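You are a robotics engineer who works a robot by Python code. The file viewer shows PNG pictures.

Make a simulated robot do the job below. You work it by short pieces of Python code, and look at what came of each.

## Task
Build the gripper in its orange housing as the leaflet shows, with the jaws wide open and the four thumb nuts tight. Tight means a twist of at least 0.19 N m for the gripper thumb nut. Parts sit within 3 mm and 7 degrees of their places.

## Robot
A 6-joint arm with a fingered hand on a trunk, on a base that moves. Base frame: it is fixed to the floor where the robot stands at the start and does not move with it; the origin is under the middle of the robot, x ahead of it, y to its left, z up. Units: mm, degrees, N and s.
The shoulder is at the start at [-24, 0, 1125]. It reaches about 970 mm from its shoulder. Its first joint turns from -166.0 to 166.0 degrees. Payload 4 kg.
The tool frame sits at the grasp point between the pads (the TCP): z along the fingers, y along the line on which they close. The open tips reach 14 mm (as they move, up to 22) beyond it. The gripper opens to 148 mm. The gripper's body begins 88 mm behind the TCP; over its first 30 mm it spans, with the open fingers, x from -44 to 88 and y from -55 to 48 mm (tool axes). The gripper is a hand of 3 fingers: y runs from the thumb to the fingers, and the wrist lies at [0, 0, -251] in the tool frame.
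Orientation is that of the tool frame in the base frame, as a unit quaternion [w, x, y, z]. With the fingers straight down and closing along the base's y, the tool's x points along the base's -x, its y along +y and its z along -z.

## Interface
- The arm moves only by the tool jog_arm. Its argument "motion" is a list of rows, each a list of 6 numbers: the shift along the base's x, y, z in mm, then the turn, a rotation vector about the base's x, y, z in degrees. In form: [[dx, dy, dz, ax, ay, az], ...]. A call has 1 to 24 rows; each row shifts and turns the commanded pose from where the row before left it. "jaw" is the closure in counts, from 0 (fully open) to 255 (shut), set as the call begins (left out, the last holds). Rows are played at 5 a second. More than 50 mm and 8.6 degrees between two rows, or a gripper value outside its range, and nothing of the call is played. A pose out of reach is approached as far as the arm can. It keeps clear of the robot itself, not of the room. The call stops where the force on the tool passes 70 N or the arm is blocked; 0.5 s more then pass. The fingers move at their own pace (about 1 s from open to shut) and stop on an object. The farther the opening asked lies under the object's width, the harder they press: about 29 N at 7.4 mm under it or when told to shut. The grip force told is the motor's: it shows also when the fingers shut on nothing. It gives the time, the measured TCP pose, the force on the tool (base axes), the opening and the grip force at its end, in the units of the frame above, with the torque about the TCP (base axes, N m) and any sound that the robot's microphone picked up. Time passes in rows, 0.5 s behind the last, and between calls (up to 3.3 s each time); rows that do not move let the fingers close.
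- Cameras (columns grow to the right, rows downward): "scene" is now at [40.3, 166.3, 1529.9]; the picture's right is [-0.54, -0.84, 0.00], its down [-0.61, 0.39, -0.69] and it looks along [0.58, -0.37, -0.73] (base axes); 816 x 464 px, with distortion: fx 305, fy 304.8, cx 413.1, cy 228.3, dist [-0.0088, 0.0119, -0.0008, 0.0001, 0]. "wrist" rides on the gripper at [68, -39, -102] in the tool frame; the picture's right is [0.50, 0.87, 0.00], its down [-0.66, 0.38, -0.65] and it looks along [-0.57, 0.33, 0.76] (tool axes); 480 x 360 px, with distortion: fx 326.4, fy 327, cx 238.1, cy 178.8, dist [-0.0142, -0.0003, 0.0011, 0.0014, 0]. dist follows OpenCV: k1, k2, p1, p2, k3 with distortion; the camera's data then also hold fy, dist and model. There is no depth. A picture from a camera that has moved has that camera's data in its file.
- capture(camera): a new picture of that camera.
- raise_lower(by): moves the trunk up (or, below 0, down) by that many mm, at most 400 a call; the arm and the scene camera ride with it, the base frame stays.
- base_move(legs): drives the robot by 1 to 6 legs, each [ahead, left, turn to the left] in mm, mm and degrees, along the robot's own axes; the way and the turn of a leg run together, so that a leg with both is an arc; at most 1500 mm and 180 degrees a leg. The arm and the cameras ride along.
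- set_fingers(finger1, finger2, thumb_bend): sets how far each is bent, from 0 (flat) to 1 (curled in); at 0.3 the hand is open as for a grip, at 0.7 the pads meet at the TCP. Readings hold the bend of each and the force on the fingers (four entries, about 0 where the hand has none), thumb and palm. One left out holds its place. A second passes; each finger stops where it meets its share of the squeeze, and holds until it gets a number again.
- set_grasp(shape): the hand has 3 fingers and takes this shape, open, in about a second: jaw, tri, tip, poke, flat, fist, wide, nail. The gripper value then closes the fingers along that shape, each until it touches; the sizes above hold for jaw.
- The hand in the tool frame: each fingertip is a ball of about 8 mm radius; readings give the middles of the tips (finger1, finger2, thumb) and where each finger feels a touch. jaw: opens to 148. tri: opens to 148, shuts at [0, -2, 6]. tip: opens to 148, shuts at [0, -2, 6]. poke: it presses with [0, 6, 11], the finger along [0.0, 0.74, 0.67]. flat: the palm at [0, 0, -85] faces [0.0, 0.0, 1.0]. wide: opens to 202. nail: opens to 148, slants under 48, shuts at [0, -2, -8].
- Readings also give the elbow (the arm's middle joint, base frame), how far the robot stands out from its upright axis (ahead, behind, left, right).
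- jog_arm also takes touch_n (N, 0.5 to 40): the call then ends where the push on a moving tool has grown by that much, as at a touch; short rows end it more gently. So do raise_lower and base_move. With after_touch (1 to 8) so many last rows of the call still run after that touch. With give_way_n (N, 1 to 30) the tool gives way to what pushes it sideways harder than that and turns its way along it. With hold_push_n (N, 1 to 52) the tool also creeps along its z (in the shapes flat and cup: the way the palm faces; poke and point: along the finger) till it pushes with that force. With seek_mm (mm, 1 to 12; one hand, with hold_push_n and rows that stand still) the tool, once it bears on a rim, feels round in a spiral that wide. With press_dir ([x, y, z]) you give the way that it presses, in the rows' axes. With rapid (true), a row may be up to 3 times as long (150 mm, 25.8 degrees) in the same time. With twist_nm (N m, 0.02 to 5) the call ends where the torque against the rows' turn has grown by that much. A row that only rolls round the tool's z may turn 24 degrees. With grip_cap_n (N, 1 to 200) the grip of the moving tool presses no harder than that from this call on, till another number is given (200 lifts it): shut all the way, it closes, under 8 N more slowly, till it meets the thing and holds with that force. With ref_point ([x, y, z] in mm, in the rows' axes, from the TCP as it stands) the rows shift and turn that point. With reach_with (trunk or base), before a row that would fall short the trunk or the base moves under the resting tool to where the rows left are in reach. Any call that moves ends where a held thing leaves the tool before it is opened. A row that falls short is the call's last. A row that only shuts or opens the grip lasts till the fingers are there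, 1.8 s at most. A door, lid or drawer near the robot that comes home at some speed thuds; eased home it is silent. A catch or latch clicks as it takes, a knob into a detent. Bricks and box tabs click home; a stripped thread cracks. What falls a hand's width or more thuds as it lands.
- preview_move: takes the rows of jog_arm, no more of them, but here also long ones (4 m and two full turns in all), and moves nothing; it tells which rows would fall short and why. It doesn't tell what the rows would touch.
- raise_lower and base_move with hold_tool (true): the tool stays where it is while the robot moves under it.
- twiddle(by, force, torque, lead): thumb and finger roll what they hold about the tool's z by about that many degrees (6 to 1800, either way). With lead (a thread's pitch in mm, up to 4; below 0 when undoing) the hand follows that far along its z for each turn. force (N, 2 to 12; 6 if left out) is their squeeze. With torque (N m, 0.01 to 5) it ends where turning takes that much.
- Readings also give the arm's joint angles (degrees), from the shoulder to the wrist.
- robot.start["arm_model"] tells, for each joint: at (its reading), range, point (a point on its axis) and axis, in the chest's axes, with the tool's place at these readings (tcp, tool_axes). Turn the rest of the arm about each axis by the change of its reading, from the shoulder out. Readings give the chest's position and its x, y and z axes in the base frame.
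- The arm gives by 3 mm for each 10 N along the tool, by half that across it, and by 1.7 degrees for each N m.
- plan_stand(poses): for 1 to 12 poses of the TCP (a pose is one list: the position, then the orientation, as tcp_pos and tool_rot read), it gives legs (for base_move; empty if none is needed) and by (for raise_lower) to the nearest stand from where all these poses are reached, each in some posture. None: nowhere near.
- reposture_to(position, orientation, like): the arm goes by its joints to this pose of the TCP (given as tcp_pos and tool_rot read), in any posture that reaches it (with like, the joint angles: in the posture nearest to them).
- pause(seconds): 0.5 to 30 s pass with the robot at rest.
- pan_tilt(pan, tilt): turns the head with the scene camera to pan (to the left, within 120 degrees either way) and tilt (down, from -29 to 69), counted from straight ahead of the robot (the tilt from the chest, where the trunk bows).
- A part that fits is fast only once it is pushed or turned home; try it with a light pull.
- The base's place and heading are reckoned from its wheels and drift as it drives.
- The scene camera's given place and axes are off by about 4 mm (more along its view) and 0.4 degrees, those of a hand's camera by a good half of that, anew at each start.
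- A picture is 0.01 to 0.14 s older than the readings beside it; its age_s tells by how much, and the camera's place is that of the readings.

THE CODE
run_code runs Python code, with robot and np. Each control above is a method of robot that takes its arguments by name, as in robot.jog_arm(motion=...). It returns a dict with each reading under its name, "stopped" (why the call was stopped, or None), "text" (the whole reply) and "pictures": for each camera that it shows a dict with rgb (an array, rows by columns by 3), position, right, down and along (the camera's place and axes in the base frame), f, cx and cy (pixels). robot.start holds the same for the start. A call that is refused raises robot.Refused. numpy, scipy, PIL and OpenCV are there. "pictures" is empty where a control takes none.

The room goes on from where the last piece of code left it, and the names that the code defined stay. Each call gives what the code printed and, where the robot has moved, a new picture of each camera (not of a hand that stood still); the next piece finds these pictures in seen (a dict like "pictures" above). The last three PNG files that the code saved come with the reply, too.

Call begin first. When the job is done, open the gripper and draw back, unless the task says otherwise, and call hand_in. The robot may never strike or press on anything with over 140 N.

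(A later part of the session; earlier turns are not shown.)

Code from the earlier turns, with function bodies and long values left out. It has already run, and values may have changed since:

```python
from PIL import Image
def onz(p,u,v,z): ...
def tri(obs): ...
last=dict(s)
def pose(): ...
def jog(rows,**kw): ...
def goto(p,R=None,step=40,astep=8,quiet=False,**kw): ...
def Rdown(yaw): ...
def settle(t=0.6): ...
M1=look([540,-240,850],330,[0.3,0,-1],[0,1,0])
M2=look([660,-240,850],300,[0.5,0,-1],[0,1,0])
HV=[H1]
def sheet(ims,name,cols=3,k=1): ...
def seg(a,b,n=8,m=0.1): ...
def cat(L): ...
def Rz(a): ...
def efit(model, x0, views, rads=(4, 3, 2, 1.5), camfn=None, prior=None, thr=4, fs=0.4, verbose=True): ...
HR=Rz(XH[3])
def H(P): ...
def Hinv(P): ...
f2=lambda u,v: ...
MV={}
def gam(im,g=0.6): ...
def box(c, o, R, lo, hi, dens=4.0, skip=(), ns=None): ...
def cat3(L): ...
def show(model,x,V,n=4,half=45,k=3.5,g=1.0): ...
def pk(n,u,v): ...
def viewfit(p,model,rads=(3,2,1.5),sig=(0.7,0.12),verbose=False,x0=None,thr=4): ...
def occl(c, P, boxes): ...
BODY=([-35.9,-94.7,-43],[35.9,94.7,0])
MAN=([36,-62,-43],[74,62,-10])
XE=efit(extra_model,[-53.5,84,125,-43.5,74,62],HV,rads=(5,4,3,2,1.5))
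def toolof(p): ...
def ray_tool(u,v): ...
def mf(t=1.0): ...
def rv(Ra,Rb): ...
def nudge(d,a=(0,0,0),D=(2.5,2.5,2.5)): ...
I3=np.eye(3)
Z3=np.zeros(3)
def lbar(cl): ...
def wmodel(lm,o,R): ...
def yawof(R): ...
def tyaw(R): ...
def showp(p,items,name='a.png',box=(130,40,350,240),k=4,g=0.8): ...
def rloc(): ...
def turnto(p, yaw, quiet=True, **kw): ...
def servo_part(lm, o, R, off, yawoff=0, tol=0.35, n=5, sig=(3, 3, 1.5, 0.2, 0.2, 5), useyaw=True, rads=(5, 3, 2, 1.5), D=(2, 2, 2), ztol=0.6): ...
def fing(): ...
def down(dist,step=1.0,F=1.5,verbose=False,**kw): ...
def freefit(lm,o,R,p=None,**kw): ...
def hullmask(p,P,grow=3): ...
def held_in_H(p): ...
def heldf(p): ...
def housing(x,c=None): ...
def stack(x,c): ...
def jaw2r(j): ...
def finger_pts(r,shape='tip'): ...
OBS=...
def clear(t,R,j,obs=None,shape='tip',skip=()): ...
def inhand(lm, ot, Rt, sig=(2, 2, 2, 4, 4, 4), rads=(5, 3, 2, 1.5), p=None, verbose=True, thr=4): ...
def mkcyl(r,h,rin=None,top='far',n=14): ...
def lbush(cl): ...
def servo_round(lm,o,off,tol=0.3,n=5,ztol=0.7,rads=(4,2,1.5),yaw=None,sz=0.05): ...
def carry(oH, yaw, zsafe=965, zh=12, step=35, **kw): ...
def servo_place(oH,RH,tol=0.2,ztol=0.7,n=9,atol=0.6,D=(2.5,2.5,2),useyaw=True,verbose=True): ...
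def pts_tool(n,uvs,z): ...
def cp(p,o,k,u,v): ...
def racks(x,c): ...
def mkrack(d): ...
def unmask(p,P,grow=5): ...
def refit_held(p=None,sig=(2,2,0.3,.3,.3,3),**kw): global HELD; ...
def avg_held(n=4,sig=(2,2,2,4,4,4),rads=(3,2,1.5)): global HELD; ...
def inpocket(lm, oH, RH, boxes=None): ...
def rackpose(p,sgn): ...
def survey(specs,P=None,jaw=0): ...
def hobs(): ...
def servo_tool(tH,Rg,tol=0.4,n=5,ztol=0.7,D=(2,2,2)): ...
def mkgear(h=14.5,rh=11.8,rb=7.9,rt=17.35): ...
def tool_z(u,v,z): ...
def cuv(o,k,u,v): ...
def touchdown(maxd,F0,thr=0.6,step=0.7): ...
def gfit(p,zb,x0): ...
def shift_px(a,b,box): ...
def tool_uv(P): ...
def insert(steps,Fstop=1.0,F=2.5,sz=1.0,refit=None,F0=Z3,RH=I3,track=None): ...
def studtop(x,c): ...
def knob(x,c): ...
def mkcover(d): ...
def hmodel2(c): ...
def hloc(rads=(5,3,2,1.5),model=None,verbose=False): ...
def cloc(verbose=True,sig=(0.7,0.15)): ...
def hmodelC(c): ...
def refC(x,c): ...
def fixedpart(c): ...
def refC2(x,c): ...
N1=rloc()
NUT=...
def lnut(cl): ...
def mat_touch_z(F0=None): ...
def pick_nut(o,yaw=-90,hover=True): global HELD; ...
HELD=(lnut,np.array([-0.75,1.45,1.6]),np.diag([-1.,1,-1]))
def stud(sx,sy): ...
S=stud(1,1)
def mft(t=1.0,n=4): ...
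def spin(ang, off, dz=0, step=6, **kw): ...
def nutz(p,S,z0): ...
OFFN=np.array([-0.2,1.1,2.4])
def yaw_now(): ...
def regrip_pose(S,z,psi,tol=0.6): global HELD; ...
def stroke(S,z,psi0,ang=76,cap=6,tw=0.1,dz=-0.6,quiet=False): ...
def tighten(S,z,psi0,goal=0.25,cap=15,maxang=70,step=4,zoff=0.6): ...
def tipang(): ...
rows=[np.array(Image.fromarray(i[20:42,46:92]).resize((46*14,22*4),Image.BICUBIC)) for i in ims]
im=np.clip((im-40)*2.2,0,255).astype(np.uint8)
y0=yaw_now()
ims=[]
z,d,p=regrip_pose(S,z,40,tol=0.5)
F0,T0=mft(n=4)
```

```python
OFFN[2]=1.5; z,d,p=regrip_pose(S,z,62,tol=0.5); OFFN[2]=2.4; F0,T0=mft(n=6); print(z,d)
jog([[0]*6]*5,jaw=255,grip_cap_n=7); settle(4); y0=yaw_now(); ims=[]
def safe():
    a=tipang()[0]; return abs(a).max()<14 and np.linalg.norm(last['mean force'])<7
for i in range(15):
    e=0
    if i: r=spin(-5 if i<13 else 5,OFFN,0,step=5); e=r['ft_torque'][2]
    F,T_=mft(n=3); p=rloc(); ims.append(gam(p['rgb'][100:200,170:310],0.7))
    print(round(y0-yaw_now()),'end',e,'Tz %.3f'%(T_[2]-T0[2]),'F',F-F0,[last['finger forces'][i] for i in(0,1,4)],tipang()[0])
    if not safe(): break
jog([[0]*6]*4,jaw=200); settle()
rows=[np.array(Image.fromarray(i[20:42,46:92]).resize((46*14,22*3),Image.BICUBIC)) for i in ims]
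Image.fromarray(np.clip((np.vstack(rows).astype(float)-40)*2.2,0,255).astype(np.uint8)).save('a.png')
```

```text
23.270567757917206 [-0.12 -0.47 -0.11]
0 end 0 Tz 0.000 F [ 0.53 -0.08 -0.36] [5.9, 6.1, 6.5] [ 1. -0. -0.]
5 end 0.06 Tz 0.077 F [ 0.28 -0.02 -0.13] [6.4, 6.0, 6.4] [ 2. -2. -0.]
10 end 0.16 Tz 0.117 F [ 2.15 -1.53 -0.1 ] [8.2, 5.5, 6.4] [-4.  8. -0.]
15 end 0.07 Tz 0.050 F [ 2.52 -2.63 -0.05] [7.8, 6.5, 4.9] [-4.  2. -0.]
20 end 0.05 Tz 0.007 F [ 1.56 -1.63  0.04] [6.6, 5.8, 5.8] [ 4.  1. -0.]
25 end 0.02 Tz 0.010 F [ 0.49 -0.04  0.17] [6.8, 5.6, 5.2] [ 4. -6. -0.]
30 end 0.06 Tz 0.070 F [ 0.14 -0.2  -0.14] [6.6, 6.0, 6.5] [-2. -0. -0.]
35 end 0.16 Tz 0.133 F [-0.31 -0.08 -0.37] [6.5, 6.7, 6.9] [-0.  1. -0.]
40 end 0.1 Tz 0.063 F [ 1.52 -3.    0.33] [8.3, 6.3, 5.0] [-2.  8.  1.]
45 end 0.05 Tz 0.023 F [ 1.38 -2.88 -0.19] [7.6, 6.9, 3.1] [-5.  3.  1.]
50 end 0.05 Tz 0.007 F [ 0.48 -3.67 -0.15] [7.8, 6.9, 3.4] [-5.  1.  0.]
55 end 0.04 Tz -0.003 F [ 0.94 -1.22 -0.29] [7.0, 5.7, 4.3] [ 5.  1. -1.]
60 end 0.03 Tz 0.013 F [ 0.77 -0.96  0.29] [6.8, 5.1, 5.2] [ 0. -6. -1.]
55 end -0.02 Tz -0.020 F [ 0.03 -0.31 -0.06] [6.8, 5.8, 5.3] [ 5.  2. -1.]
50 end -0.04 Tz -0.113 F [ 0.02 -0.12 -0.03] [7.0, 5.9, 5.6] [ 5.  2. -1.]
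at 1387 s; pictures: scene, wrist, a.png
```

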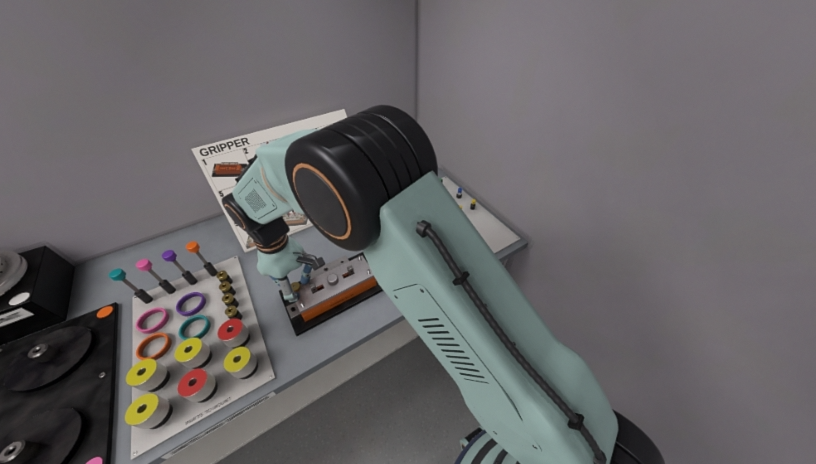

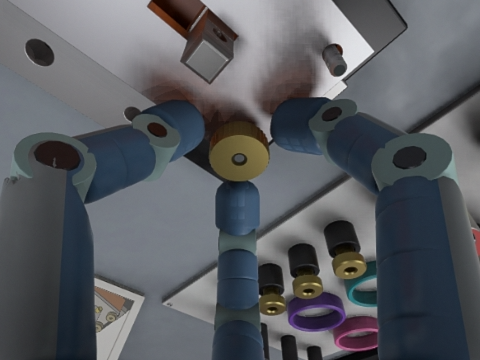

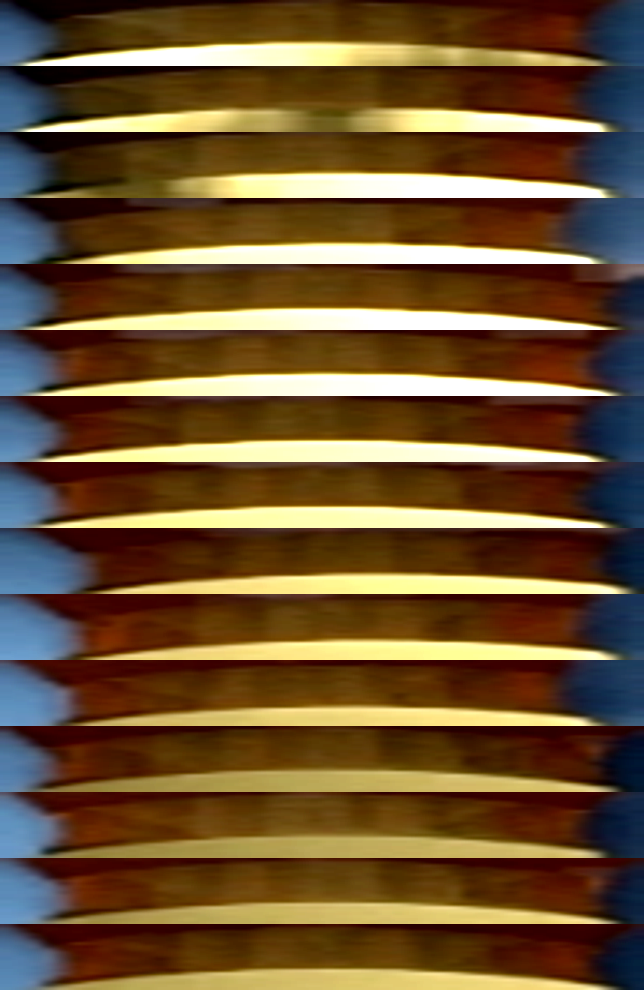

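```python
def tighten(S,z,psi0,goal=0.235,cap=16,maxang=72,step=4,zoff=2.0,wait=4):
    OFFN[2]=zoff; z,d,p=regrip_pose(S,z,psi0,tol=0.5); OFFN[2]=2.4; F0,T0=mft(n=8)
    jog([[0]*6]*5,jaw=255,grip_cap_n=cap); settle(wait); y0=yaw_now(); F,T_=mft(); print(f'top {z:.2f} gripped F {F-F0} Tz {T_[2]-T0[2]:.3f}',[last['finger forces'][i] for i in(0,1,4)],tipang()[0]); log=[]; Tz=0; best=0; why='angle'
    while y0-yaw_now()<maxang:
        r=spin(-step,OFFN,0,step=2); F,T_=mft(n=3); Tz=T_[2]-T0[2]; log.append((round(y0-yaw_now()),round(float(Tz),3))); best=max(best,Tz)
        if not safe() or Tz<best-0.07: why='slip'; break
        if Tz>=goal:
            F,T_=mft(n=6); Tz=T_[2]-T0[2]; log.append(('hold',round(float(Tz),3)))
            if Tz>=goal-0.01: why='goal'; break
    print(log,why,'F',F-F0,[last['finger forces'][i] for i in(0,1,4)],tipang()[0])
    jog([[0]*6]*4,jaw=200); settle()
    return z,best,why
z,Tz,why=tighten(S,z,63,goal=0.225,cap=14,maxang=14,step=1.5)
```

```text
top 23.16 gripped F [-0.77  0.33  0.29] Tz 0.033 [8.4, 9.3, 8.7] [-1.  1. -1.]
[(1, 0.044), (3, 0.071), (4, 0.141), (6, 0.168), (7, 0.217), (9, 0.251), ('hold', 0.256)] goal F [2.15 1.28 0.28] [11.7, 14.3, 15.1] [ 0. -2.  1.]
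at 1423 s; pictures: scene, wrist
```

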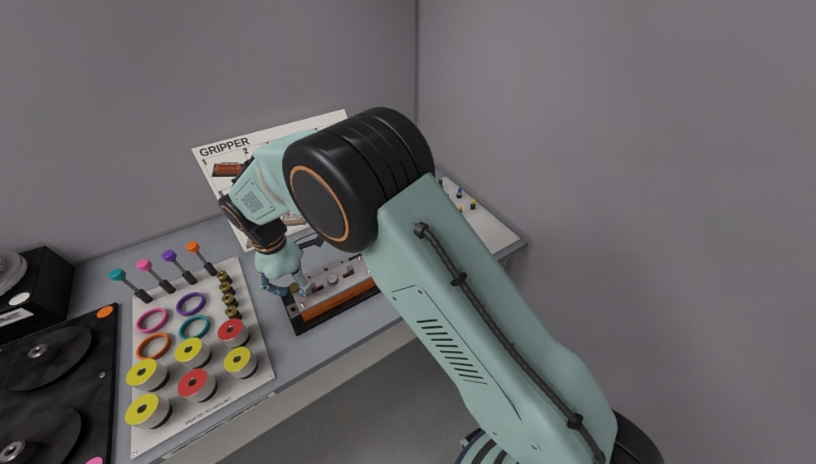

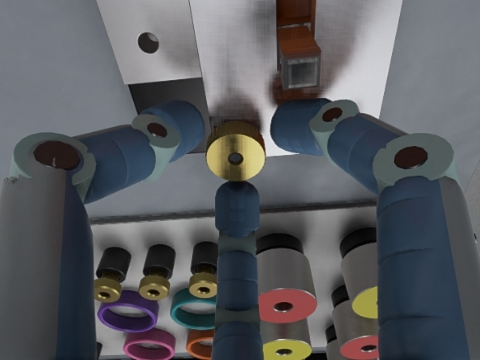

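```python
def pick_nut(o,yaw=-90):
    global HELD
    HELD=None
    p0,_=pose(); jog([[0,0,6,0,0,0]]*3); goto([p0[0],p0[1],max(p0[2],985)],None,quiet=True,jaw=192)
    turnto(o+[0,0,108],yaw); goto(o+[0,0,16],Rdown(yaw),quiet=True); settle()
    p,o=servo_round(lnut,o,[-0.2,1.0,11],tol=0.45,rads=(7,4,2,1.5),n=4)
    r=down(8,2,2.5); settle()
    mat_touch_z(); pb=rloc()
    _,ot,Rt,f=inhand(lnut,np.array([-0.2,1.0,-1.1]),pb['R'].T,sig=(2,2,0.02,.02,.02,.02),p=pb,rads=(6,3,2,1.5))
    jog([[0,0,3.6,0,0,0]]); settle(); pc=rloc(); sh=shift_px(pb,pc,(208,125,268,190))
    dz=-sh[0][1]/1.54; print(' rise',dz,sh)
    _,ot,Rt,f=inhand(lnut,ot+[0,0,dz],Rt,sig=(2,2,0.02,.02,.02,.02),p=pc,rads=(3,2,1.5),verbose=False)
    r=jog([[0]*6]*6,jaw=255,grip_cap_n=5); settle(3); fing()
    jog([[0,0,2,0,0,0]]*6); settle(); HELD=(lnut,ot,Rt)
    p=refit_held(sig=(2,2,0.05,.1,.1,.02),rads=(6,3,2,1.5)); HELD=(lnut,HELD[1],np.diag([-1.,1,-1])); return p
def set_nut(S,psi):
    carry(S+[0,0,40],psi,zsafe=985,zh=8)
    p=servo_place(S+[0,0,39.5],I3,useyaw=False,tol=0.2,atol=0.55)
    F0=mf(2); p=insert([2,2,2,2,2,1,1,1,1,1,1],Fstop=1.5,F0=F0,RH=held_in_H(p)[1],F=3)
    return p
def nutbox(S): return ([S[0]-10,S[1]-10,8],[S[0]+10,S[1]+10,23.3])
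DONE=[(1,1)]
def hmodelN(c):
    P,T_,M=hmodelC(c); Q=Hinv(P); L=[]
    for sx,sy in DONE:
        s_=stud(sx,sy); M=M&occl(Hinv(c),Q,[([s_[0]-13,s_[1]-13,7],[s_[0]+13,s_[1]+13,24])])&(np.hypot(Q[:,0]-s_[0],Q[:,1]-s_[1])>5)
        L.append(wmodel(lnut,H(s_+[0,0,23.25]),I3)(c))
    return cat3([(P,T_,M)]+L)
HMODEL=hmodelN
p=pick_nut(NUT['A']+[0,0,0.7])
S=stud(-1,-1); p=set_nut(S,0)
```

```text
servo [ 643.96 -106.87  872.41] d [ 0.85 -0.3  -6.44] a [0. 0. 0.]
 servo [ 643.46 -106.65  872.22] d [0.02 0.12 1.32] a [0. 0. 0.]
 servo [ 643.64 -107.38  871.89] d [-0.35  0.33 -0.14] a [0. 0. 0.]
 servo [ 643.58 -107.37  871.84] d [-0.21  0.23 -0.3 ] a [0. 0. 0.]
 touch after 4.8 F [ 0.07 -0.43  0.92] tcp [642.5, -106.7, 870.4] ff [1.6, 0.0, 0.1, 0.0, 0.0, 0.0]
  med|res| [0.37] n [62]
 in hand [-0.53  1.36 -1.1 ] rot vs before [-0. -0.  0.] part z in tool [-0.003, -0.001, -1.0]
 rise 2.812253074212508 (array([ 0.08, -4.33]), 0.97)
   op 21.1 gf 3.3 ff [2.7, 2.8, 0.1, 0.0, 2.5, 0.0] tips [[15.8, 8.8, 5.3], [-17.1, 10.0, 5.1], [0.0, -16.4, 6.1]] touch [[10.2, 5.6, 6.3], [-11.6, 5.8, 4.9], [0.7, -10.8, 6.6]]
  med|res| [0.36] n [36]
 in hand [-0.61  1.37  1.74] rot vs before [-0.  0.  0.] part z in tool [-0.003, -0.001, -1.0]
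 place err [-0.05  0.26  0.48] ang [ 0.13 -0.18  0.  ] [1.64, 0.99, 0.77, 0.36, 0.26]
  part [-24.72 -84.12  37.88] [ 0.01  0.04 -0.  ] F [-0.3   0.02  0.12] ff [3.2, 2.9, 2.9] 
  part [-24.62 -84.2   35.76] [0.06 0.09 0.02] F [ 0.06 -0.23 -0.02] ff [2.7, 2.5, 3.0] 
  part [-24.67 -84.11  33.42] [0.11 0.16 0.  ] F [-0.54  0.49 -0.07] ff [3.4, 2.8, 3.0] 
  part [-25.83 -84.06  33.11] [-0.09  0.37 -0.3 ] F [-0.02  0.08 -0.37] ff [4.2, 3.9, 3.7] 
  part [-25.75 -84.    30.66] [-0.11  0.31 -0.28] F [-0.42 -0.13  0.14] ff [3.6, 3.7, 3.6] 
  part [-24.7  -84.    28.31] [0.01 0.03 0.  ] F [-0.2   0.38  0.03] ff [3.0, 3.0, 2.9] 
  part [-24.89 -83.91  27.18] [0.01 0.02 0.03] F [-1.08  0.48 -1.01] ff [3.2, 2.8, 2.7] 
  part [-24.83 -83.89  26.74] [-0.    0.05  0.01] F [-0.65  0.25 -0.43] ff [4.0, 3.8, 3.8] 
  part [-26.15 -83.9   27.62] [-0.16  0.34 -0.3 ] F [-0.37  0.2   1.8 ] ff [4.2, 4.3, 4.1]
at 1489 s; pictures: scene, wrist
```

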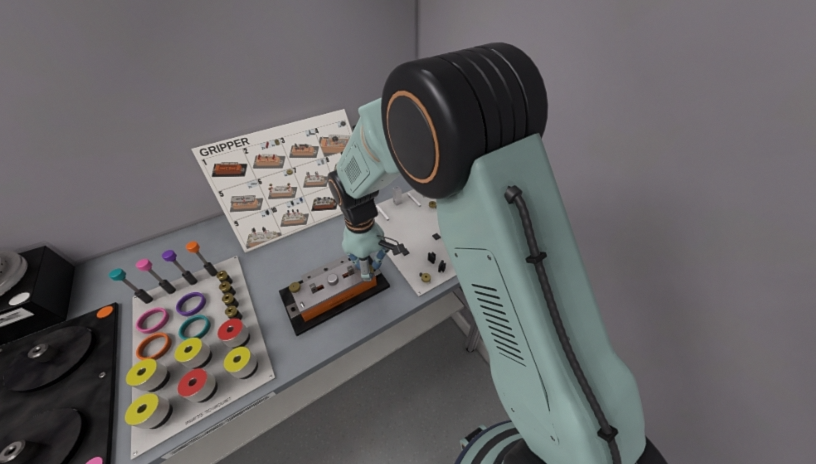

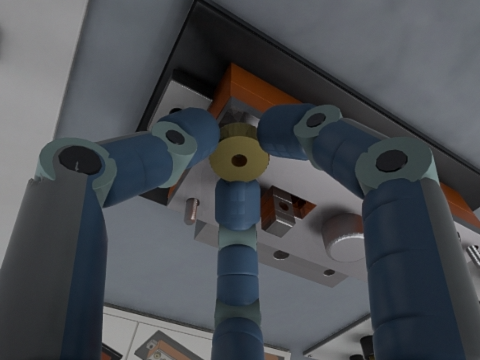

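```python
p=hloc(verbose=True); print(p['dv'],Hinv(p['t']))
q=dict(p);q['mask']=p['mask2']; showp(q,[HMODEL],box=(100,0,480,300),k=3,g=0.6)
```

```text
med|res| [0.21] n [118]
[-1.1   1.74  1.55 -0.09  0.04 -0.36] [-26.75 -85.26  29.35]
at 1489 s; pictures: a.png
```

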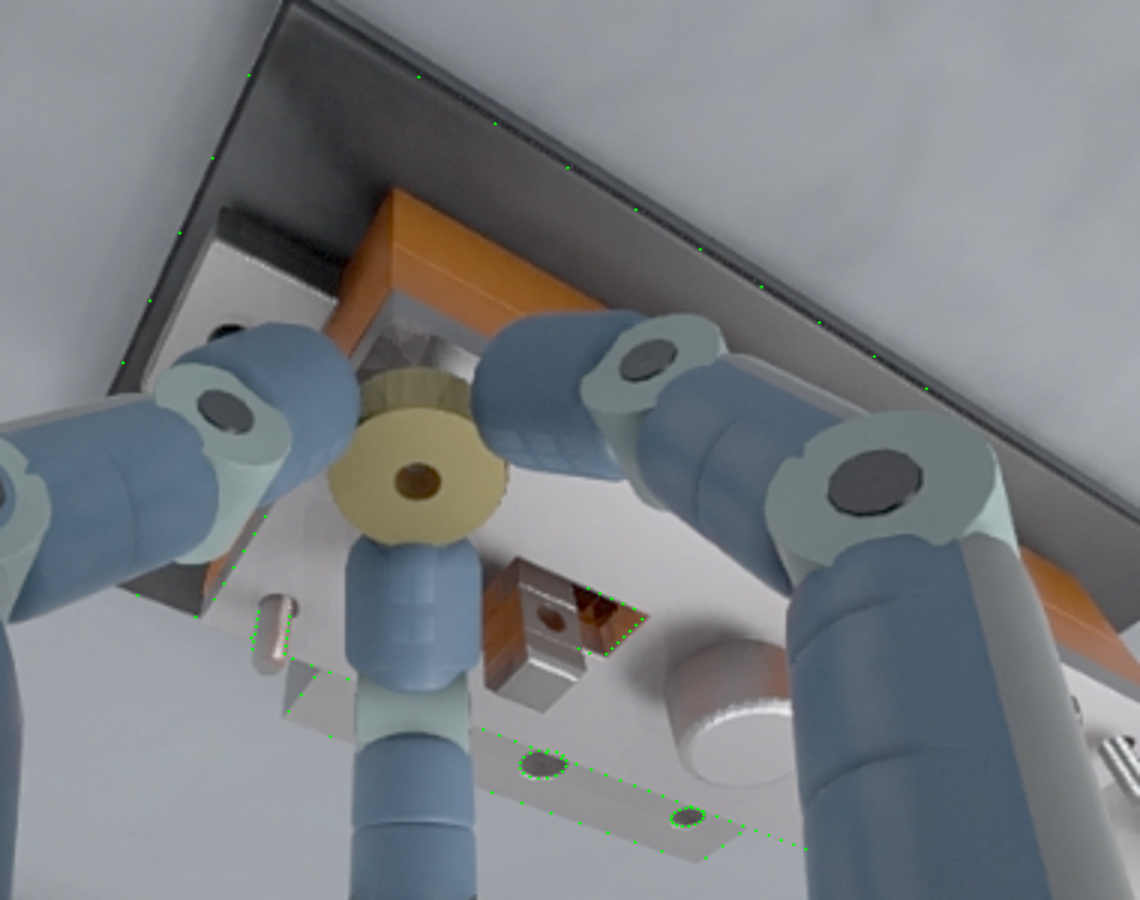

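```python
def extra2(x,c):
    px0,px1,py,pz,mx,my=XE; zb,hz=x[:2]; cl=Hinv(c); L=[]
    for A,B,near in [([px0,-py],[px0,py],cl[0]<px0),([px1,-py],[px1,py],cl[0]>px1),([px0,-py],[px1,-py],cl[1]<-py),([px0,py],[px1,py],cl[1]>py)]:
        z=zb if near else pz; L.append(seg([*A,z],[*B,z],22 if A[0]==B[0] else 14,0.04))
    P,T_=cat(L); ok=occl(cl,P,[([-35.9,-94.7,-43],[35.9,94.7,8]),MAN,([-19,-122,-43],[19,122,-25])])
    P2,T2=cat([seg([mx,-my,-10],[mx,my,-10],18),seg([40,my,-10],[mx,my,-10],7),seg([40,-my,-10],[mx,-my,-10],7)]); ok2=occl(cl,P2,[BODY])
    P3,T3,ok3=box(cl,Z3,I3,[-35.84,-94.64,hz],[35.84,94.64,-1],ns=(12,24,7),skip=((2,1),)); ok3&=occl(cl,P3,[MAN,([-21,-122,-45],[21,122,-25])])
    return H(np.vstack([P,P2,P3])),np.vstack([T_,T2,T3])@HR.T,np.r_[ok,ok2,ok3]
XE2=efit(extra2,[-49,-41.3],HV,rads=(3,2,1.5)); print(XE2)
def extra_model(x,c): return extra2(XE2,c)
for i in range(3): p=hloc(verbose=True); print(p['dv'],Hinv(p['t']))
```

```text
med|res| [0.15, 0.06, 0.2, 0.15, 0.11, 0.15, 0.12, 0.08, 0.18, 0.17] n [115, 104, 124, 111, 127, 98, 73, 62, 86, 96]
[-49.86 -39.28]
  med|res| [0.15] n [142]
[-0.15  1.   -0.27  0.04 -0.28  0.01] [-25.48 -85.32  28.  ]
  med|res| [0.15] n [141]
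[-0.16  1.03 -0.26  0.03 -0.28  0.01] [-25.48 -85.31  28.01]
  med|res| [0.15] n [140]
[-0.12  0.98 -0.26  0.05 -0.26  0.  ] [-25.47 -85.33  28.01]
at 1489 s; pictures: none, as the robot has not moved
```

```python
def first_turn(psi_end):
    r=spin(psi_end-yaw_now(),HELD[1],-0.3,step=4,twist_nm=0.1); print(mft(n=2))
    jog([[0]*6]*4,jaw=203); jog([[0,0,1.5,0,0,0]]); settle()
def run_down(S,psi0,z=27.0,n=26):
    for k in range(n):
        z,st=stroke(S,z,psi0,quiet=True,tw=0.07,cap=6)
        if st: break
    return z
first_turn(-70)
z=run_down(S,6)
```

```text
(array([0.96, 0.07, 2.12]), array([0.01, 0.  , 0.03]))
26.4 26.0 25.8 25.6 25.4 25.3 25.1 24.9 24.6 24.5 24.3 24.1 23.8 23.6 23.4 23.2 23.1 22.8   >> stopped in row 13: the torque grew by the amount asked; the commanded pose is now the measured one
top 22.50 turned 75 F [-0.08 -0.05 -0.08] Tz 0.090 stopped in row 13: the torque grew by the amount asked; the commanded pose is now the measured one
at 1733 s; pictures: scene, wrist
```

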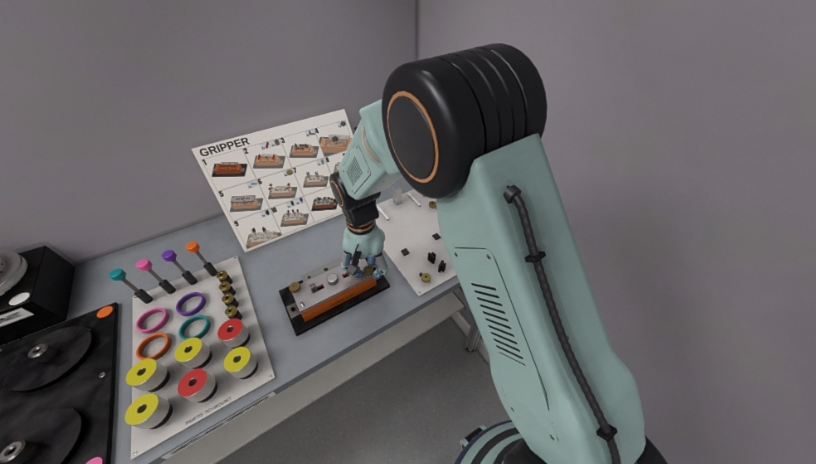

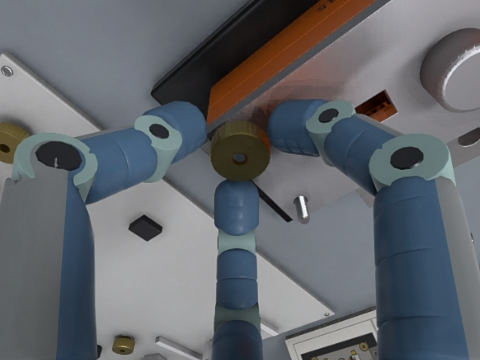

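```python
def next_psi(hi):
    y=yaw_now()+5
    while y+30<=hi: y+=30
    return y
psi=next_psi(8); print(psi)
z,Tz,why=tighten(S,z,psi,goal=0.24,cap=15,maxang=psi+72,step=4,wait=7)
```

```text
-4.223295072519548
top 21.59 gripped F [-1.26 -0.16 -0.06] Tz -0.001 [10.7, 9.3, 8.9] [ 1. -2.  0.]
[(4, 0.053), (8, 0.093), (12, 0.093), (16, 0.08), (19, 0.133), (24, 0.12), (27, 0.146), (32, 0.136), (36, 0.143), (40, 0.136), (44, 0.16), (47, 0.166), (52, 0.2), (55, 0.2), (59, 0.216), (63, 0.223), (67, 0.233), (71, 0.243), ('hold', 0.225)] angle F [-0.73 -2.25  0.16] [13.4, 14.9, 15.0] [1. 1. 0.]
at 1796 s; pictures: scene, wrist
```

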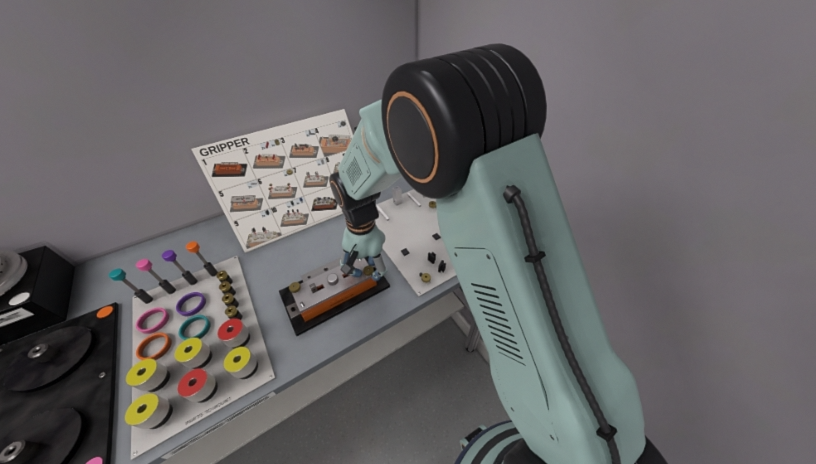

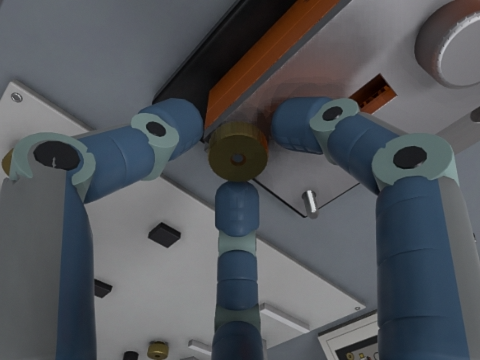

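```python
psi=next_psi(-20)+3; print(psi)
z,Tz,why=tighten(S,22.3,psi,goal=0.245,cap=15,maxang=26,step=2,wait=9)
```

```text
-38.19221695521614
top 21.39 gripped F [-0.63 -0.5  -0.09] Tz -0.003 [12.8, 13.0, 13.9] [-5. -3.  0.]
[(2, 0.032), (4, 0.065), (6, 0.128), (7, 0.188), (9, 0.232), (11, 0.272), ('hold', 0.223), (14, 0.198)] slip F [ 0.24 -0.46 -0.08] [14.4, 13.3, 16.4] [-1. -4. -1.]
at 1834 s; pictures: scene, wrist
```

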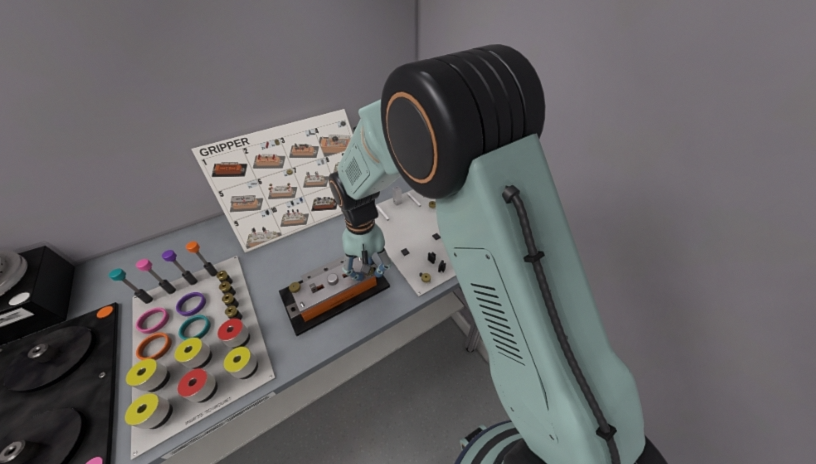

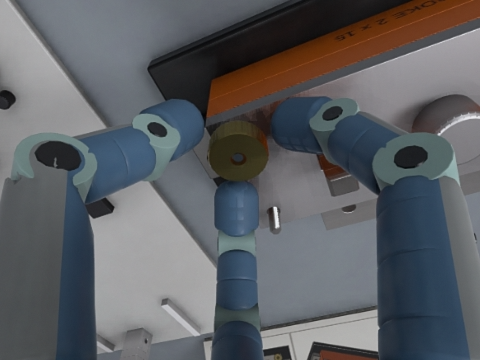

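```python
DONE.append((-1,-1))
a=gam(np.array(Image.fromarray(M1['rgb'][20:120,295:355][::-1,::-1]).resize((600,1000),Image.BICUBIC)),0.5)
b=gam(np.array(Image.fromarray(MV['a180']['rgb'][172:272,180:240]).resize((600,1000),Image.BICUBIC)),0.5)
Image.fromarray(np.hstack([a,b])).save('a.png')
print(onz(M1,*f2(244,740),866))
```

```text
[ 431.43 -113.2   866.  ]
at 1834 s; pictures: a.png
```

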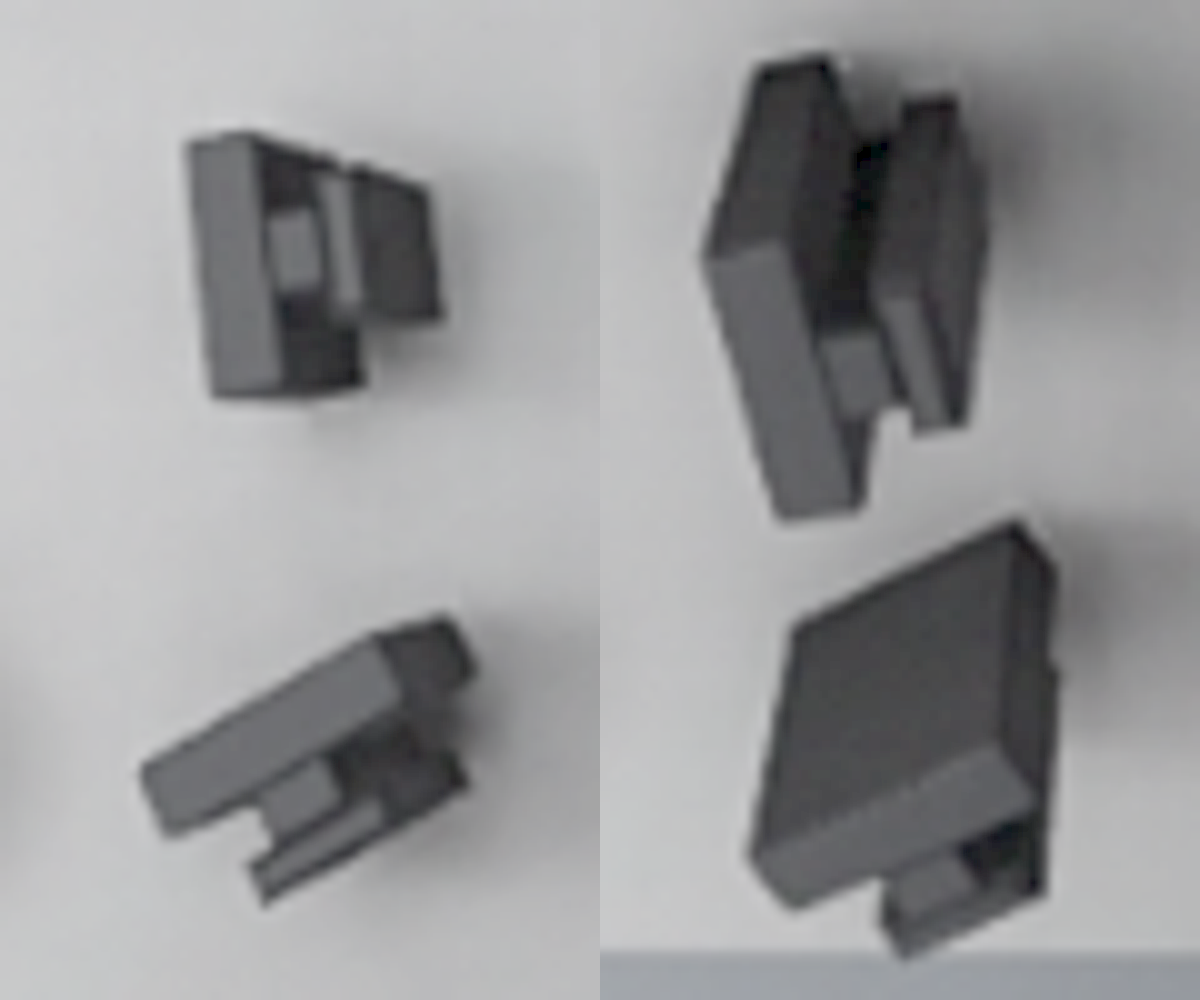

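```python
def m1p(u,v): return (M1,354-((u+.5)/10-.5),119-((v+.5)/10-.5))
def a1p(u,v): return cp(MV['a180'],(180,172),10,u-600,v)
C={}
for nm,a,b in [('1a',(188,140),(703,258)),('1b',(212,398),(778,520)),('1c',(280,392),(855,512)),('1k',(338,305),(915,435)),('2a',(140,770),(750,860)),('2b',(375,635),(998,748)),('2c',(403,695),(1035,808)),('2k',(265,905),(905,960))]:
    C[nm]=tri([m1p(*a),a1p(*b)]); print(nm,*C[nm])
def mkpad(d):
    W,T_,Hh,nw,nl,kw,kt=d  # plate width, thickness, height; neck width, length; key width, thickness. origin: top, middle of the plate's back face; +y towards the key
    B=[([-W/2,-T_,-Hh],[W/2,0,0]),([-nw/2,0,-Hh],[nw/2,nl,0]),([-kw/2,nl,-Hh],[kw/2,nl+kt,0])]
    def lm(cl):
        L=[box(cl,Z3,I3,*B[0],ns=(9,3,10)),box(cl,Z3,I3,[-kw/2,nl,-Hh+1.5],[kw/2,nl+kt,-1.5],ns=(2,2,10),skip=((2,0),(2,1))),seg([-nw/2,0,0],[-nw/2,nl,0],3,.25),seg([nw/2,0,0],[nw/2,nl,0],3,.25)]
        P,Tg,M=cat3(L); return P,Tg,M&occl(cl,P,B)
    return lm
```

```text
1a [ 465.39 -156.34  886.45] [0.23, 0.23]
1b [ 444.66 -159.8   885.45] [0.09, 0.09]
1c [ 445.08 -165.13  885.07] [0.23, 0.23]
1k [ 451.91 -169.66  886.28] [0.34, 0.34]
2a [ 416.2  -156.23  885.66] [0.12, 0.12]
2b [ 426.22 -174.36  886.07] [0.23, 0.23]
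2c [ 421.72 -176.97  886.91] [0.33, 0.33]
2k [ 406.09 -166.72  884.52] [0.02, 0.02]
at 1834 s; pictures: none, as the robot has not moved
```

```python
DP=np.array([20,5.3,28,6,4.2,12,3.5])
def pads(x,c):
    lm=mkpad(x[7:]); return cat3([wmodel(lm,np.array([x[0],x[1],x[6]]),Rz(x[2]))(c),wmodel(lm,np.array([x[3],x[4],x[6]]),Rz(x[5]))(c)])
x0=np.r_[455.6,-163.3,189.5,416.6,-167.8,119,885.7,DP]
V=[M1,MV['a180'],MV['a-90'],N1,MV['d180']]
viewfit(N1,lambda c:cat3([pads(x0,c),wmodel(lnut,NUT['D'],I3)(c)]),rads=(5,3,2))
XP=efit(pads,x0,V,rads=(3,2,1.5),prior=lambda x:(x[7:]-DP)/2,thr=3); print(XP); DP=XP[7:].copy()
sheet(show(pads,XP,V,4,55,3,g=0.5),'a.png',4)
for k in('nutA','nutB','cover','knob'): OBS.pop(k,None)
OBS['pad1']=('c',XP[0],XP[1],11.5,886);OBS['pad2']=('c',XP[3],XP[4],11.5,886);OBS['peg']=('c',431.4,-113.2,4.5,867)
for y in(-75,-90,-105,-120): print(y,clear(NUT['D']+[0,0,-1],Rdown(y),192,skip=('nutD',)))
```

```text
med|res| [0.21, 0.21, 0.5, 0.21, 0.55] n [179, 166, 152, 165, 140]
[ 455.79 -163.72  189.85  415.94 -167.81  119.29  885.75   21.35    6.12   29.06    6.07    4.28   12.8     3.91]
-75 (-0.5, 'pad1')
-90 (1.4, 'pad1')
-105 (-7.4, 'pad2')
-120 (-10.5, 'pad2')
at 1834 s; pictures: a.png
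```

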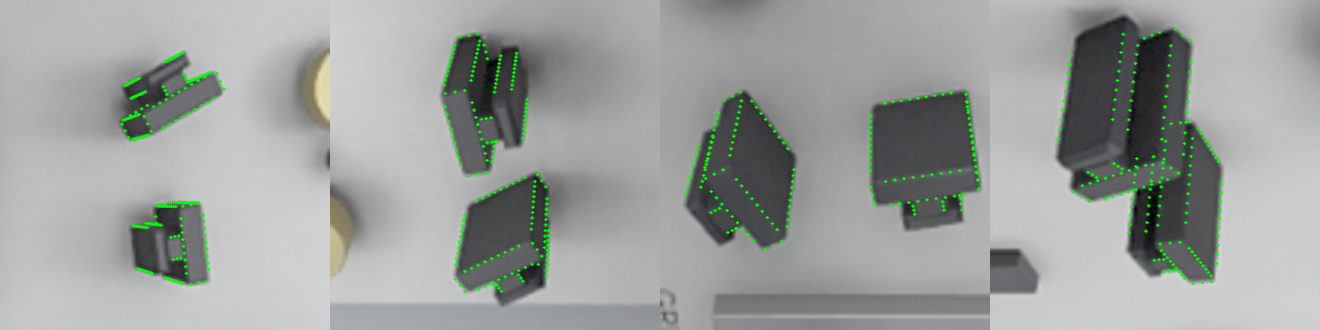

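```python
sc=[(clear(NUT['D']+[0,0,-1],Rdown(y),195,skip=('nutD',)),y) for y in range(-150,-20,5)]; print(sorted(sc,reverse=True)[:4])
y=sorted(sc,reverse=True)[0][1]
p=pick_nut(NUT['D']+[0,0,0.7],y); OBS.pop('nutD')
S=stud(1,-1); p=set_nut(S,-55)
```

```text
[((2.7, 'peg'), -65), ((2.1, 'pad1'), -90), ((1.6, 'pad1'), -70), ((1.1, 'peg'), -60)]
 servo [ 413.68 -114.46  872.24] d [ 0.48 -0.16 -5.27] a [0.43 0.   0.  ]
 servo [ 413.39 -114.41  872.53] d [-0.86  0.09  0.6 ] a [0. 0. 0.]
 servo [ 412.49 -114.28  872.58] d [-0.73 -0.73 -0.52] a [0. 0. 0.]
 servo [ 412.32 -114.19  872.78] d [0.38 0.42 1.14] a [0. 0. 0.]
 touch after 4.8 F [-0.13 -0.21  2.06] tcp [410.0, -114.5, 871.4] ff [0.0, 0.4, 0.0, 0.1, 1.5, 0.1]
  med|res| [0.32] n [62]
 in hand [-0.53  2.2  -1.1 ] rot vs before [-0. -0. -0.] part z in tool [0.002, 0.002, -1.0]
 rise 3.6214835264466023 (array([-0.22, -5.58]), 0.96)
   op 19.6 gf 5.0 ff [4.3, 4.0, 0.1, 0.1, 3.9, 0.0] tips [[16.6, 9.3, 6.1], [-16.2, 9.1, 5.7], [0.1, -16.7, 5.6]] touch [[11.7, 6.2, 5.9], [-11.0, 7.2, 6.0], [-1.6, -10.2, 6.5]]
  med|res| [0.31] n [35]
 in hand [-0.6   2.38  2.53] rot vs before [-0.01 -0.02 -0.  ] part z in tool [0.002, 0.002, -1.0]
 place err [ 0.19 -0.44 -0.25] ang [-0.23  0.27  0.  ] [1.03, 1.31, 0.83, 0.4, 0.6, 0.58, 0.66, 0.56, 0.48]
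  part [ 24.56 -83.41  37.26] [ 0.05 -0.01  0.01] F [-0.33 -0.03  0.24] ff [4.3, 4.1, 4.0] 
  part [ 24.42 -84.13  35.51] [-0.05 -0.03  0.09] F [-0.28  0.05  0.15] ff [4.6, 4.9, 4.3] 
  part [ 24.68 -84.04  33.86] [-0.02 -0.05  0.12] F [0.58 0.27 0.24] ff [4.6, 4.7, 3.7] 
  part [ 24.89 -83.91  31.57] [ 0.04 -0.07  0.24] F [0.21 0.31 0.04] ff [4.4, 4.8, 3.8] 
  part [ 24.95 -83.86  29.72] [ 0.04 -0.23  0.31] F [0.14 0.15 0.53] ff [4.8, 4.8, 4.1] 
  part [ 24.96 -83.98  28.62] [-0.03 -0.04  0.1 ] F [ 0.14  0.28 -0.09] ff [4.6, 4.6, 4.2] 
  part [ 24.97 -83.91  27.64] [ 0.04 -0.07  0.18] F [0.25 0.23 0.25] ff [4.5, 4.4, 4.3] 
  >> stopped in row 1: the force on the tool changed by as much as was asked; the commanded pose now lies on the row's line, as far along as the tool got
  part [ 25.04 -83.71  26.  ] [0.03 0.07 0.13] F [ 2.14 -0.7  -0.4 ] ff [3.6, 5.0, 3.1]
at 1900 s; pictures: scene, wrist
```

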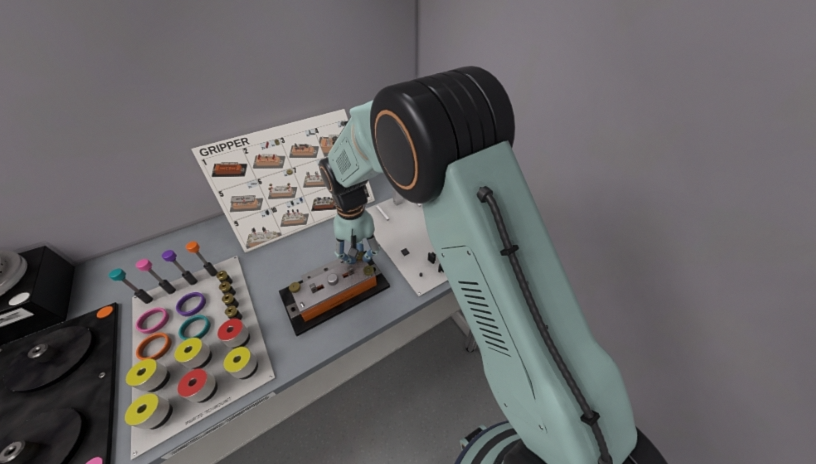

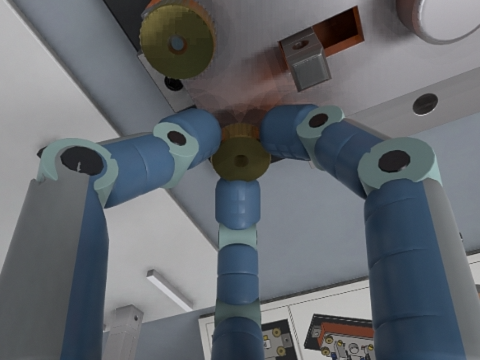

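```python
def regrip_pose(S,z,psi,tol=0.6):
    global HELD
    jog([[0,0,3,0,0,0]]); spin(psi-yaw_now(),OFFN,step=8); jog([[0,0,-3,0,0,0]]); settle()
    for i in range(4):
        HELD=(lnut,OFFN,np.diag([-1.,1,-1])); p=hloc(); HELD=None
        z=nutz(p,S,z); Rg=Rdown(tyaw(p['R'])); d=H(S+[0,0,z])-Rg@OFFN-p['t']; a=rv(Rg,p['R']); a=np.where(abs(a)>0.5,a,0)
        if (np.linalg.norm(d[:2])<tol and abs(d[2])<0.8 and not a.any()) or i==3: break
        nudge(d*(1 if i==0 else 0.7),a,(1.2,1.2,1.5))
    return z,d,p
jog([[0,0,-0.8,0,0,0]]); print(mft(n=2))
first_turn(-126)
z=run_down(S,-50)
```

```text
(array([ 1.27, -0.34, -0.07]), array([ 0.  , -0.01,  0.01]))
(array([ 0.81, -0.13,  0.01]), array([ 0.  , -0.  ,  0.01]))
26.8 26.6 26.3 26.2 26.1 25.7 25.5 25.2 25.2 25.0 24.8 24.6 24.3 24.1 24.0 23.8 23.8 23.9 23.5   >> stopped in row 7: the torque grew by the amount asked; the commanded pose is now the measured one
top 23.61 turned 38 F [-0.24  0.72  0.03] Tz 0.065 stopped in row 7: the torque grew by the amount asked; the commanded pose is now the measured one
at 2191 s; pictures: scene, wrist
```

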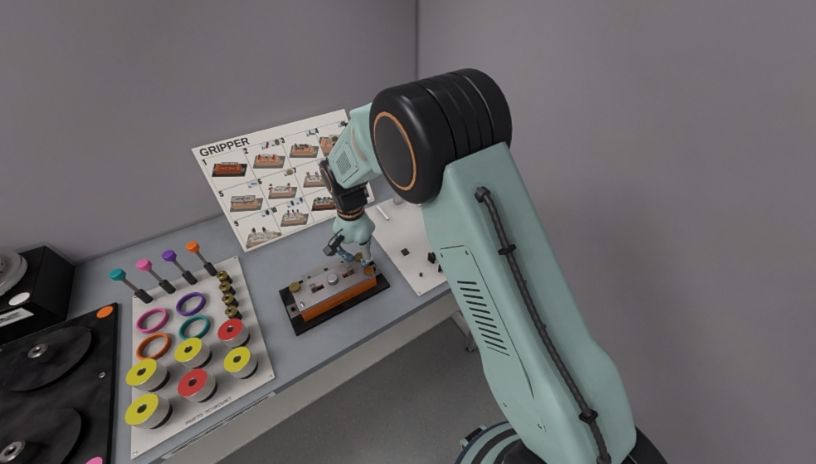

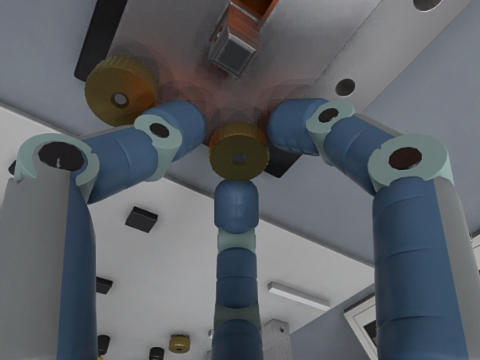

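```python
psi=next_psi(-48); print(psi)
z,Tz,why=tighten(S,z,psi,goal=0.24,cap=15,maxang=psi+128,step=4,wait=7)
if why=='angle':
    psi=next_psi(-48)+3; z,Tz,why=tighten(S,z,psi,goal=0.24,cap=15,maxang=40,step=2,wait=9)
```

```text
-52.893899798123854
top 23.12 gripped F [-0.93 -0.96 -0.02] Tz -0.012 [13.5, 13.9, 13.3] [-1. -0.  2.]
[(4, 0.071), (8, 0.114), (12, 0.128), (16, 0.131), (20, 0.121), (24, 0.158), (27, 0.167), (32, 0.164), (36, 0.168), (39, 0.188), (44, 0.191), (48, 0.214), (52, 0.241), ('hold', 0.239)] goal F [-0.79 -0.17 -0.2 ] [14.5, 14.1, 14.9] [ 1. -1. -1.]
at 2244 s; pictures: scene, wrist
```

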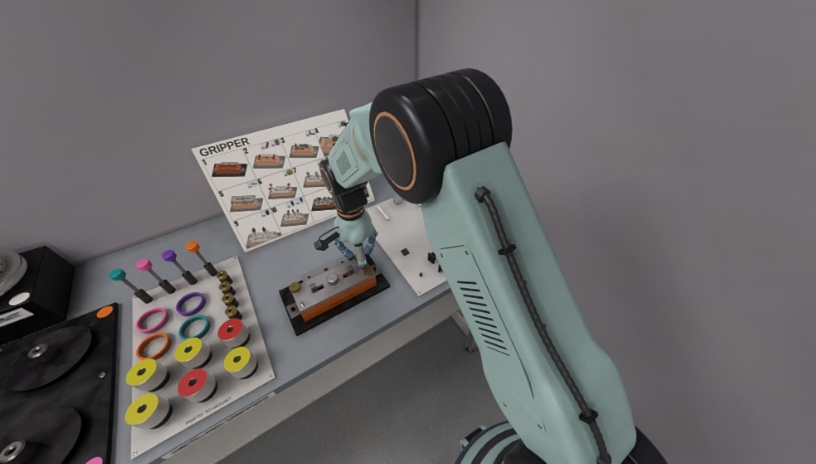

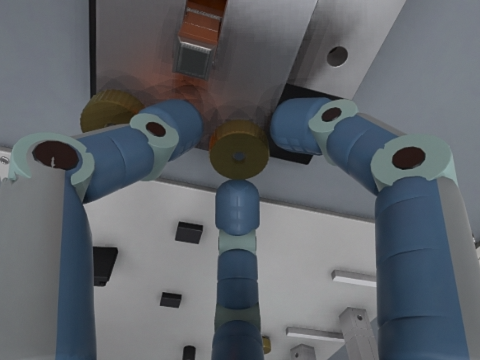

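```python
DONE.append((1,-1))
for nm,obs in [('j2 back+',[pk('c180',256,39),(M2,*f2(850,279))]),('j2 back-',[pk('c180',240,95),(M2,*f2(850,279))]),('j2 f-',[pk('c180',196,81),(M2,*f2(783,262))]),('j2 f+',[pk('c180',209,33),(M2,*f2(792,222))]),
               ('j1 b+',[pk('b180',241,50),(M2,*f2(473,233))]),('j1 b-',[pk('b180',291,50),(M2,*f2(541,235))])]:
    print(nm,*tri(obs))
```

```text
j2 back+ [ 710.48 -329.45  889.45] [1.44, 1.44]
j2 back- [ 687.83 -319.96  916.88] [0.12, 0.12]
j2 f- [ 694.37 -299.57  917.04] [0.1, 0.1]
j2 f+ [ 714.69 -305.8   912.85] [0.17, 0.17]
j1 b+ [ 707.45 -200.34  915.11] [0.3, 0.3]
j1 b- [ 707.33 -222.58  914.44] [0.06, 0.06]
at 2244 s; pictures: none, as the robot has not moved
```

```python
# jaw frame: origin at the top centre, +y towards the T-slot, pin hole along x
def mkjaw(d):
    a,b,Hh,ys,cw,lw,yl=d  # half width (x), half depth (y), height, slot floor y, cavity half width, lip half gap, lip inner y
    def lm(cl):
        L=[box(cl,Z3,I3,[-a,-b,-Hh],[a,b,0],ns=(8,8,16))]
        P,T_,M=L[0]; M=M&~((P[:,1]>b-0.1)&(abs(P[:,0])<cw+0.5)&(P[:,2]>-1))
        L=[(P,T_,M),seg([-cw,ys,0],[cw,ys,0],7,.15),seg([-cw,ys,0],[-cw,yl,0],3,.25),seg([cw,ys,0],[cw,yl,0],3,.25)]
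        return cat3(L)
    return lm
DJ=np.array([11,11,57.5,2.5,6.9,3.6,7.5])
def jaws(x,c):
    lm=mkjaw(x[7:]); return cat3([wmodel(lm,np.array([x[0],x[1],x[6]]),Rz(x[2]))(c),wmodel(lm,np.array([x[3],x[4],x[6]]),Rz(x[5]))(c)])
x0=np.r_[718.4,-211.4,-90,701.5,-313,-17.5,915,DJ]
V=[M2,MV['c180'],MV['b180'],MV['e-90'],MV['c-90']]
XJ=efit(jaws,x0,V,rads=(5,4,3,2,1.5),prior=lambda x:(x[7:]-DJ)/1.5,thr=3); print(XJ); DJ=XJ[7:].copy()
J1=lambda x,c: wmodel(mkjaw(x[7:]),np.array([x[0],x[1],x[6]]),Rz(x[2]))(c); J2=lambda x,c: wmodel(mkjaw(x[7:]),np.array([x[3],x[4],x[6]]),Rz(x[5]))(c)
sheet(show(J1,XJ,[M2,MV['e-90']],2,55,3.2)+show(J2,XJ,[M2,MV['c180']],2,55,3.2),'a.png',4)
OBS['jaw1']=('c',XJ[0],XJ[1],15.5,915);OBS['jaw2']=('c',XJ[3],XJ[4],15.5,915)
sc=[(clear(NUT['C']+[0,0,-1],Rdown(y),192,skip=('nutC',)),y) for y in range(-150,-20,5)]; print(sorted(sc,reverse=True)[:4])
```

```text
med|res| [0.23, 0.3, 0.34, 0.19, 0.26] n [174, 115, 128, 192, 97]
[ 718.21 -210.97  -90.23  700.82 -312.09  -19.13  916.21   10.86   10.97   59.67    2.8     6.63    3.6     7.5 ]
[((13.6, 'blue1'), -90), ((13.4, 'jaw2'), -85), ((9.7, 'blue1'), -95), ((8.8, 'jaw2'), -80)]
at 2244 s; pictures: a.png
```

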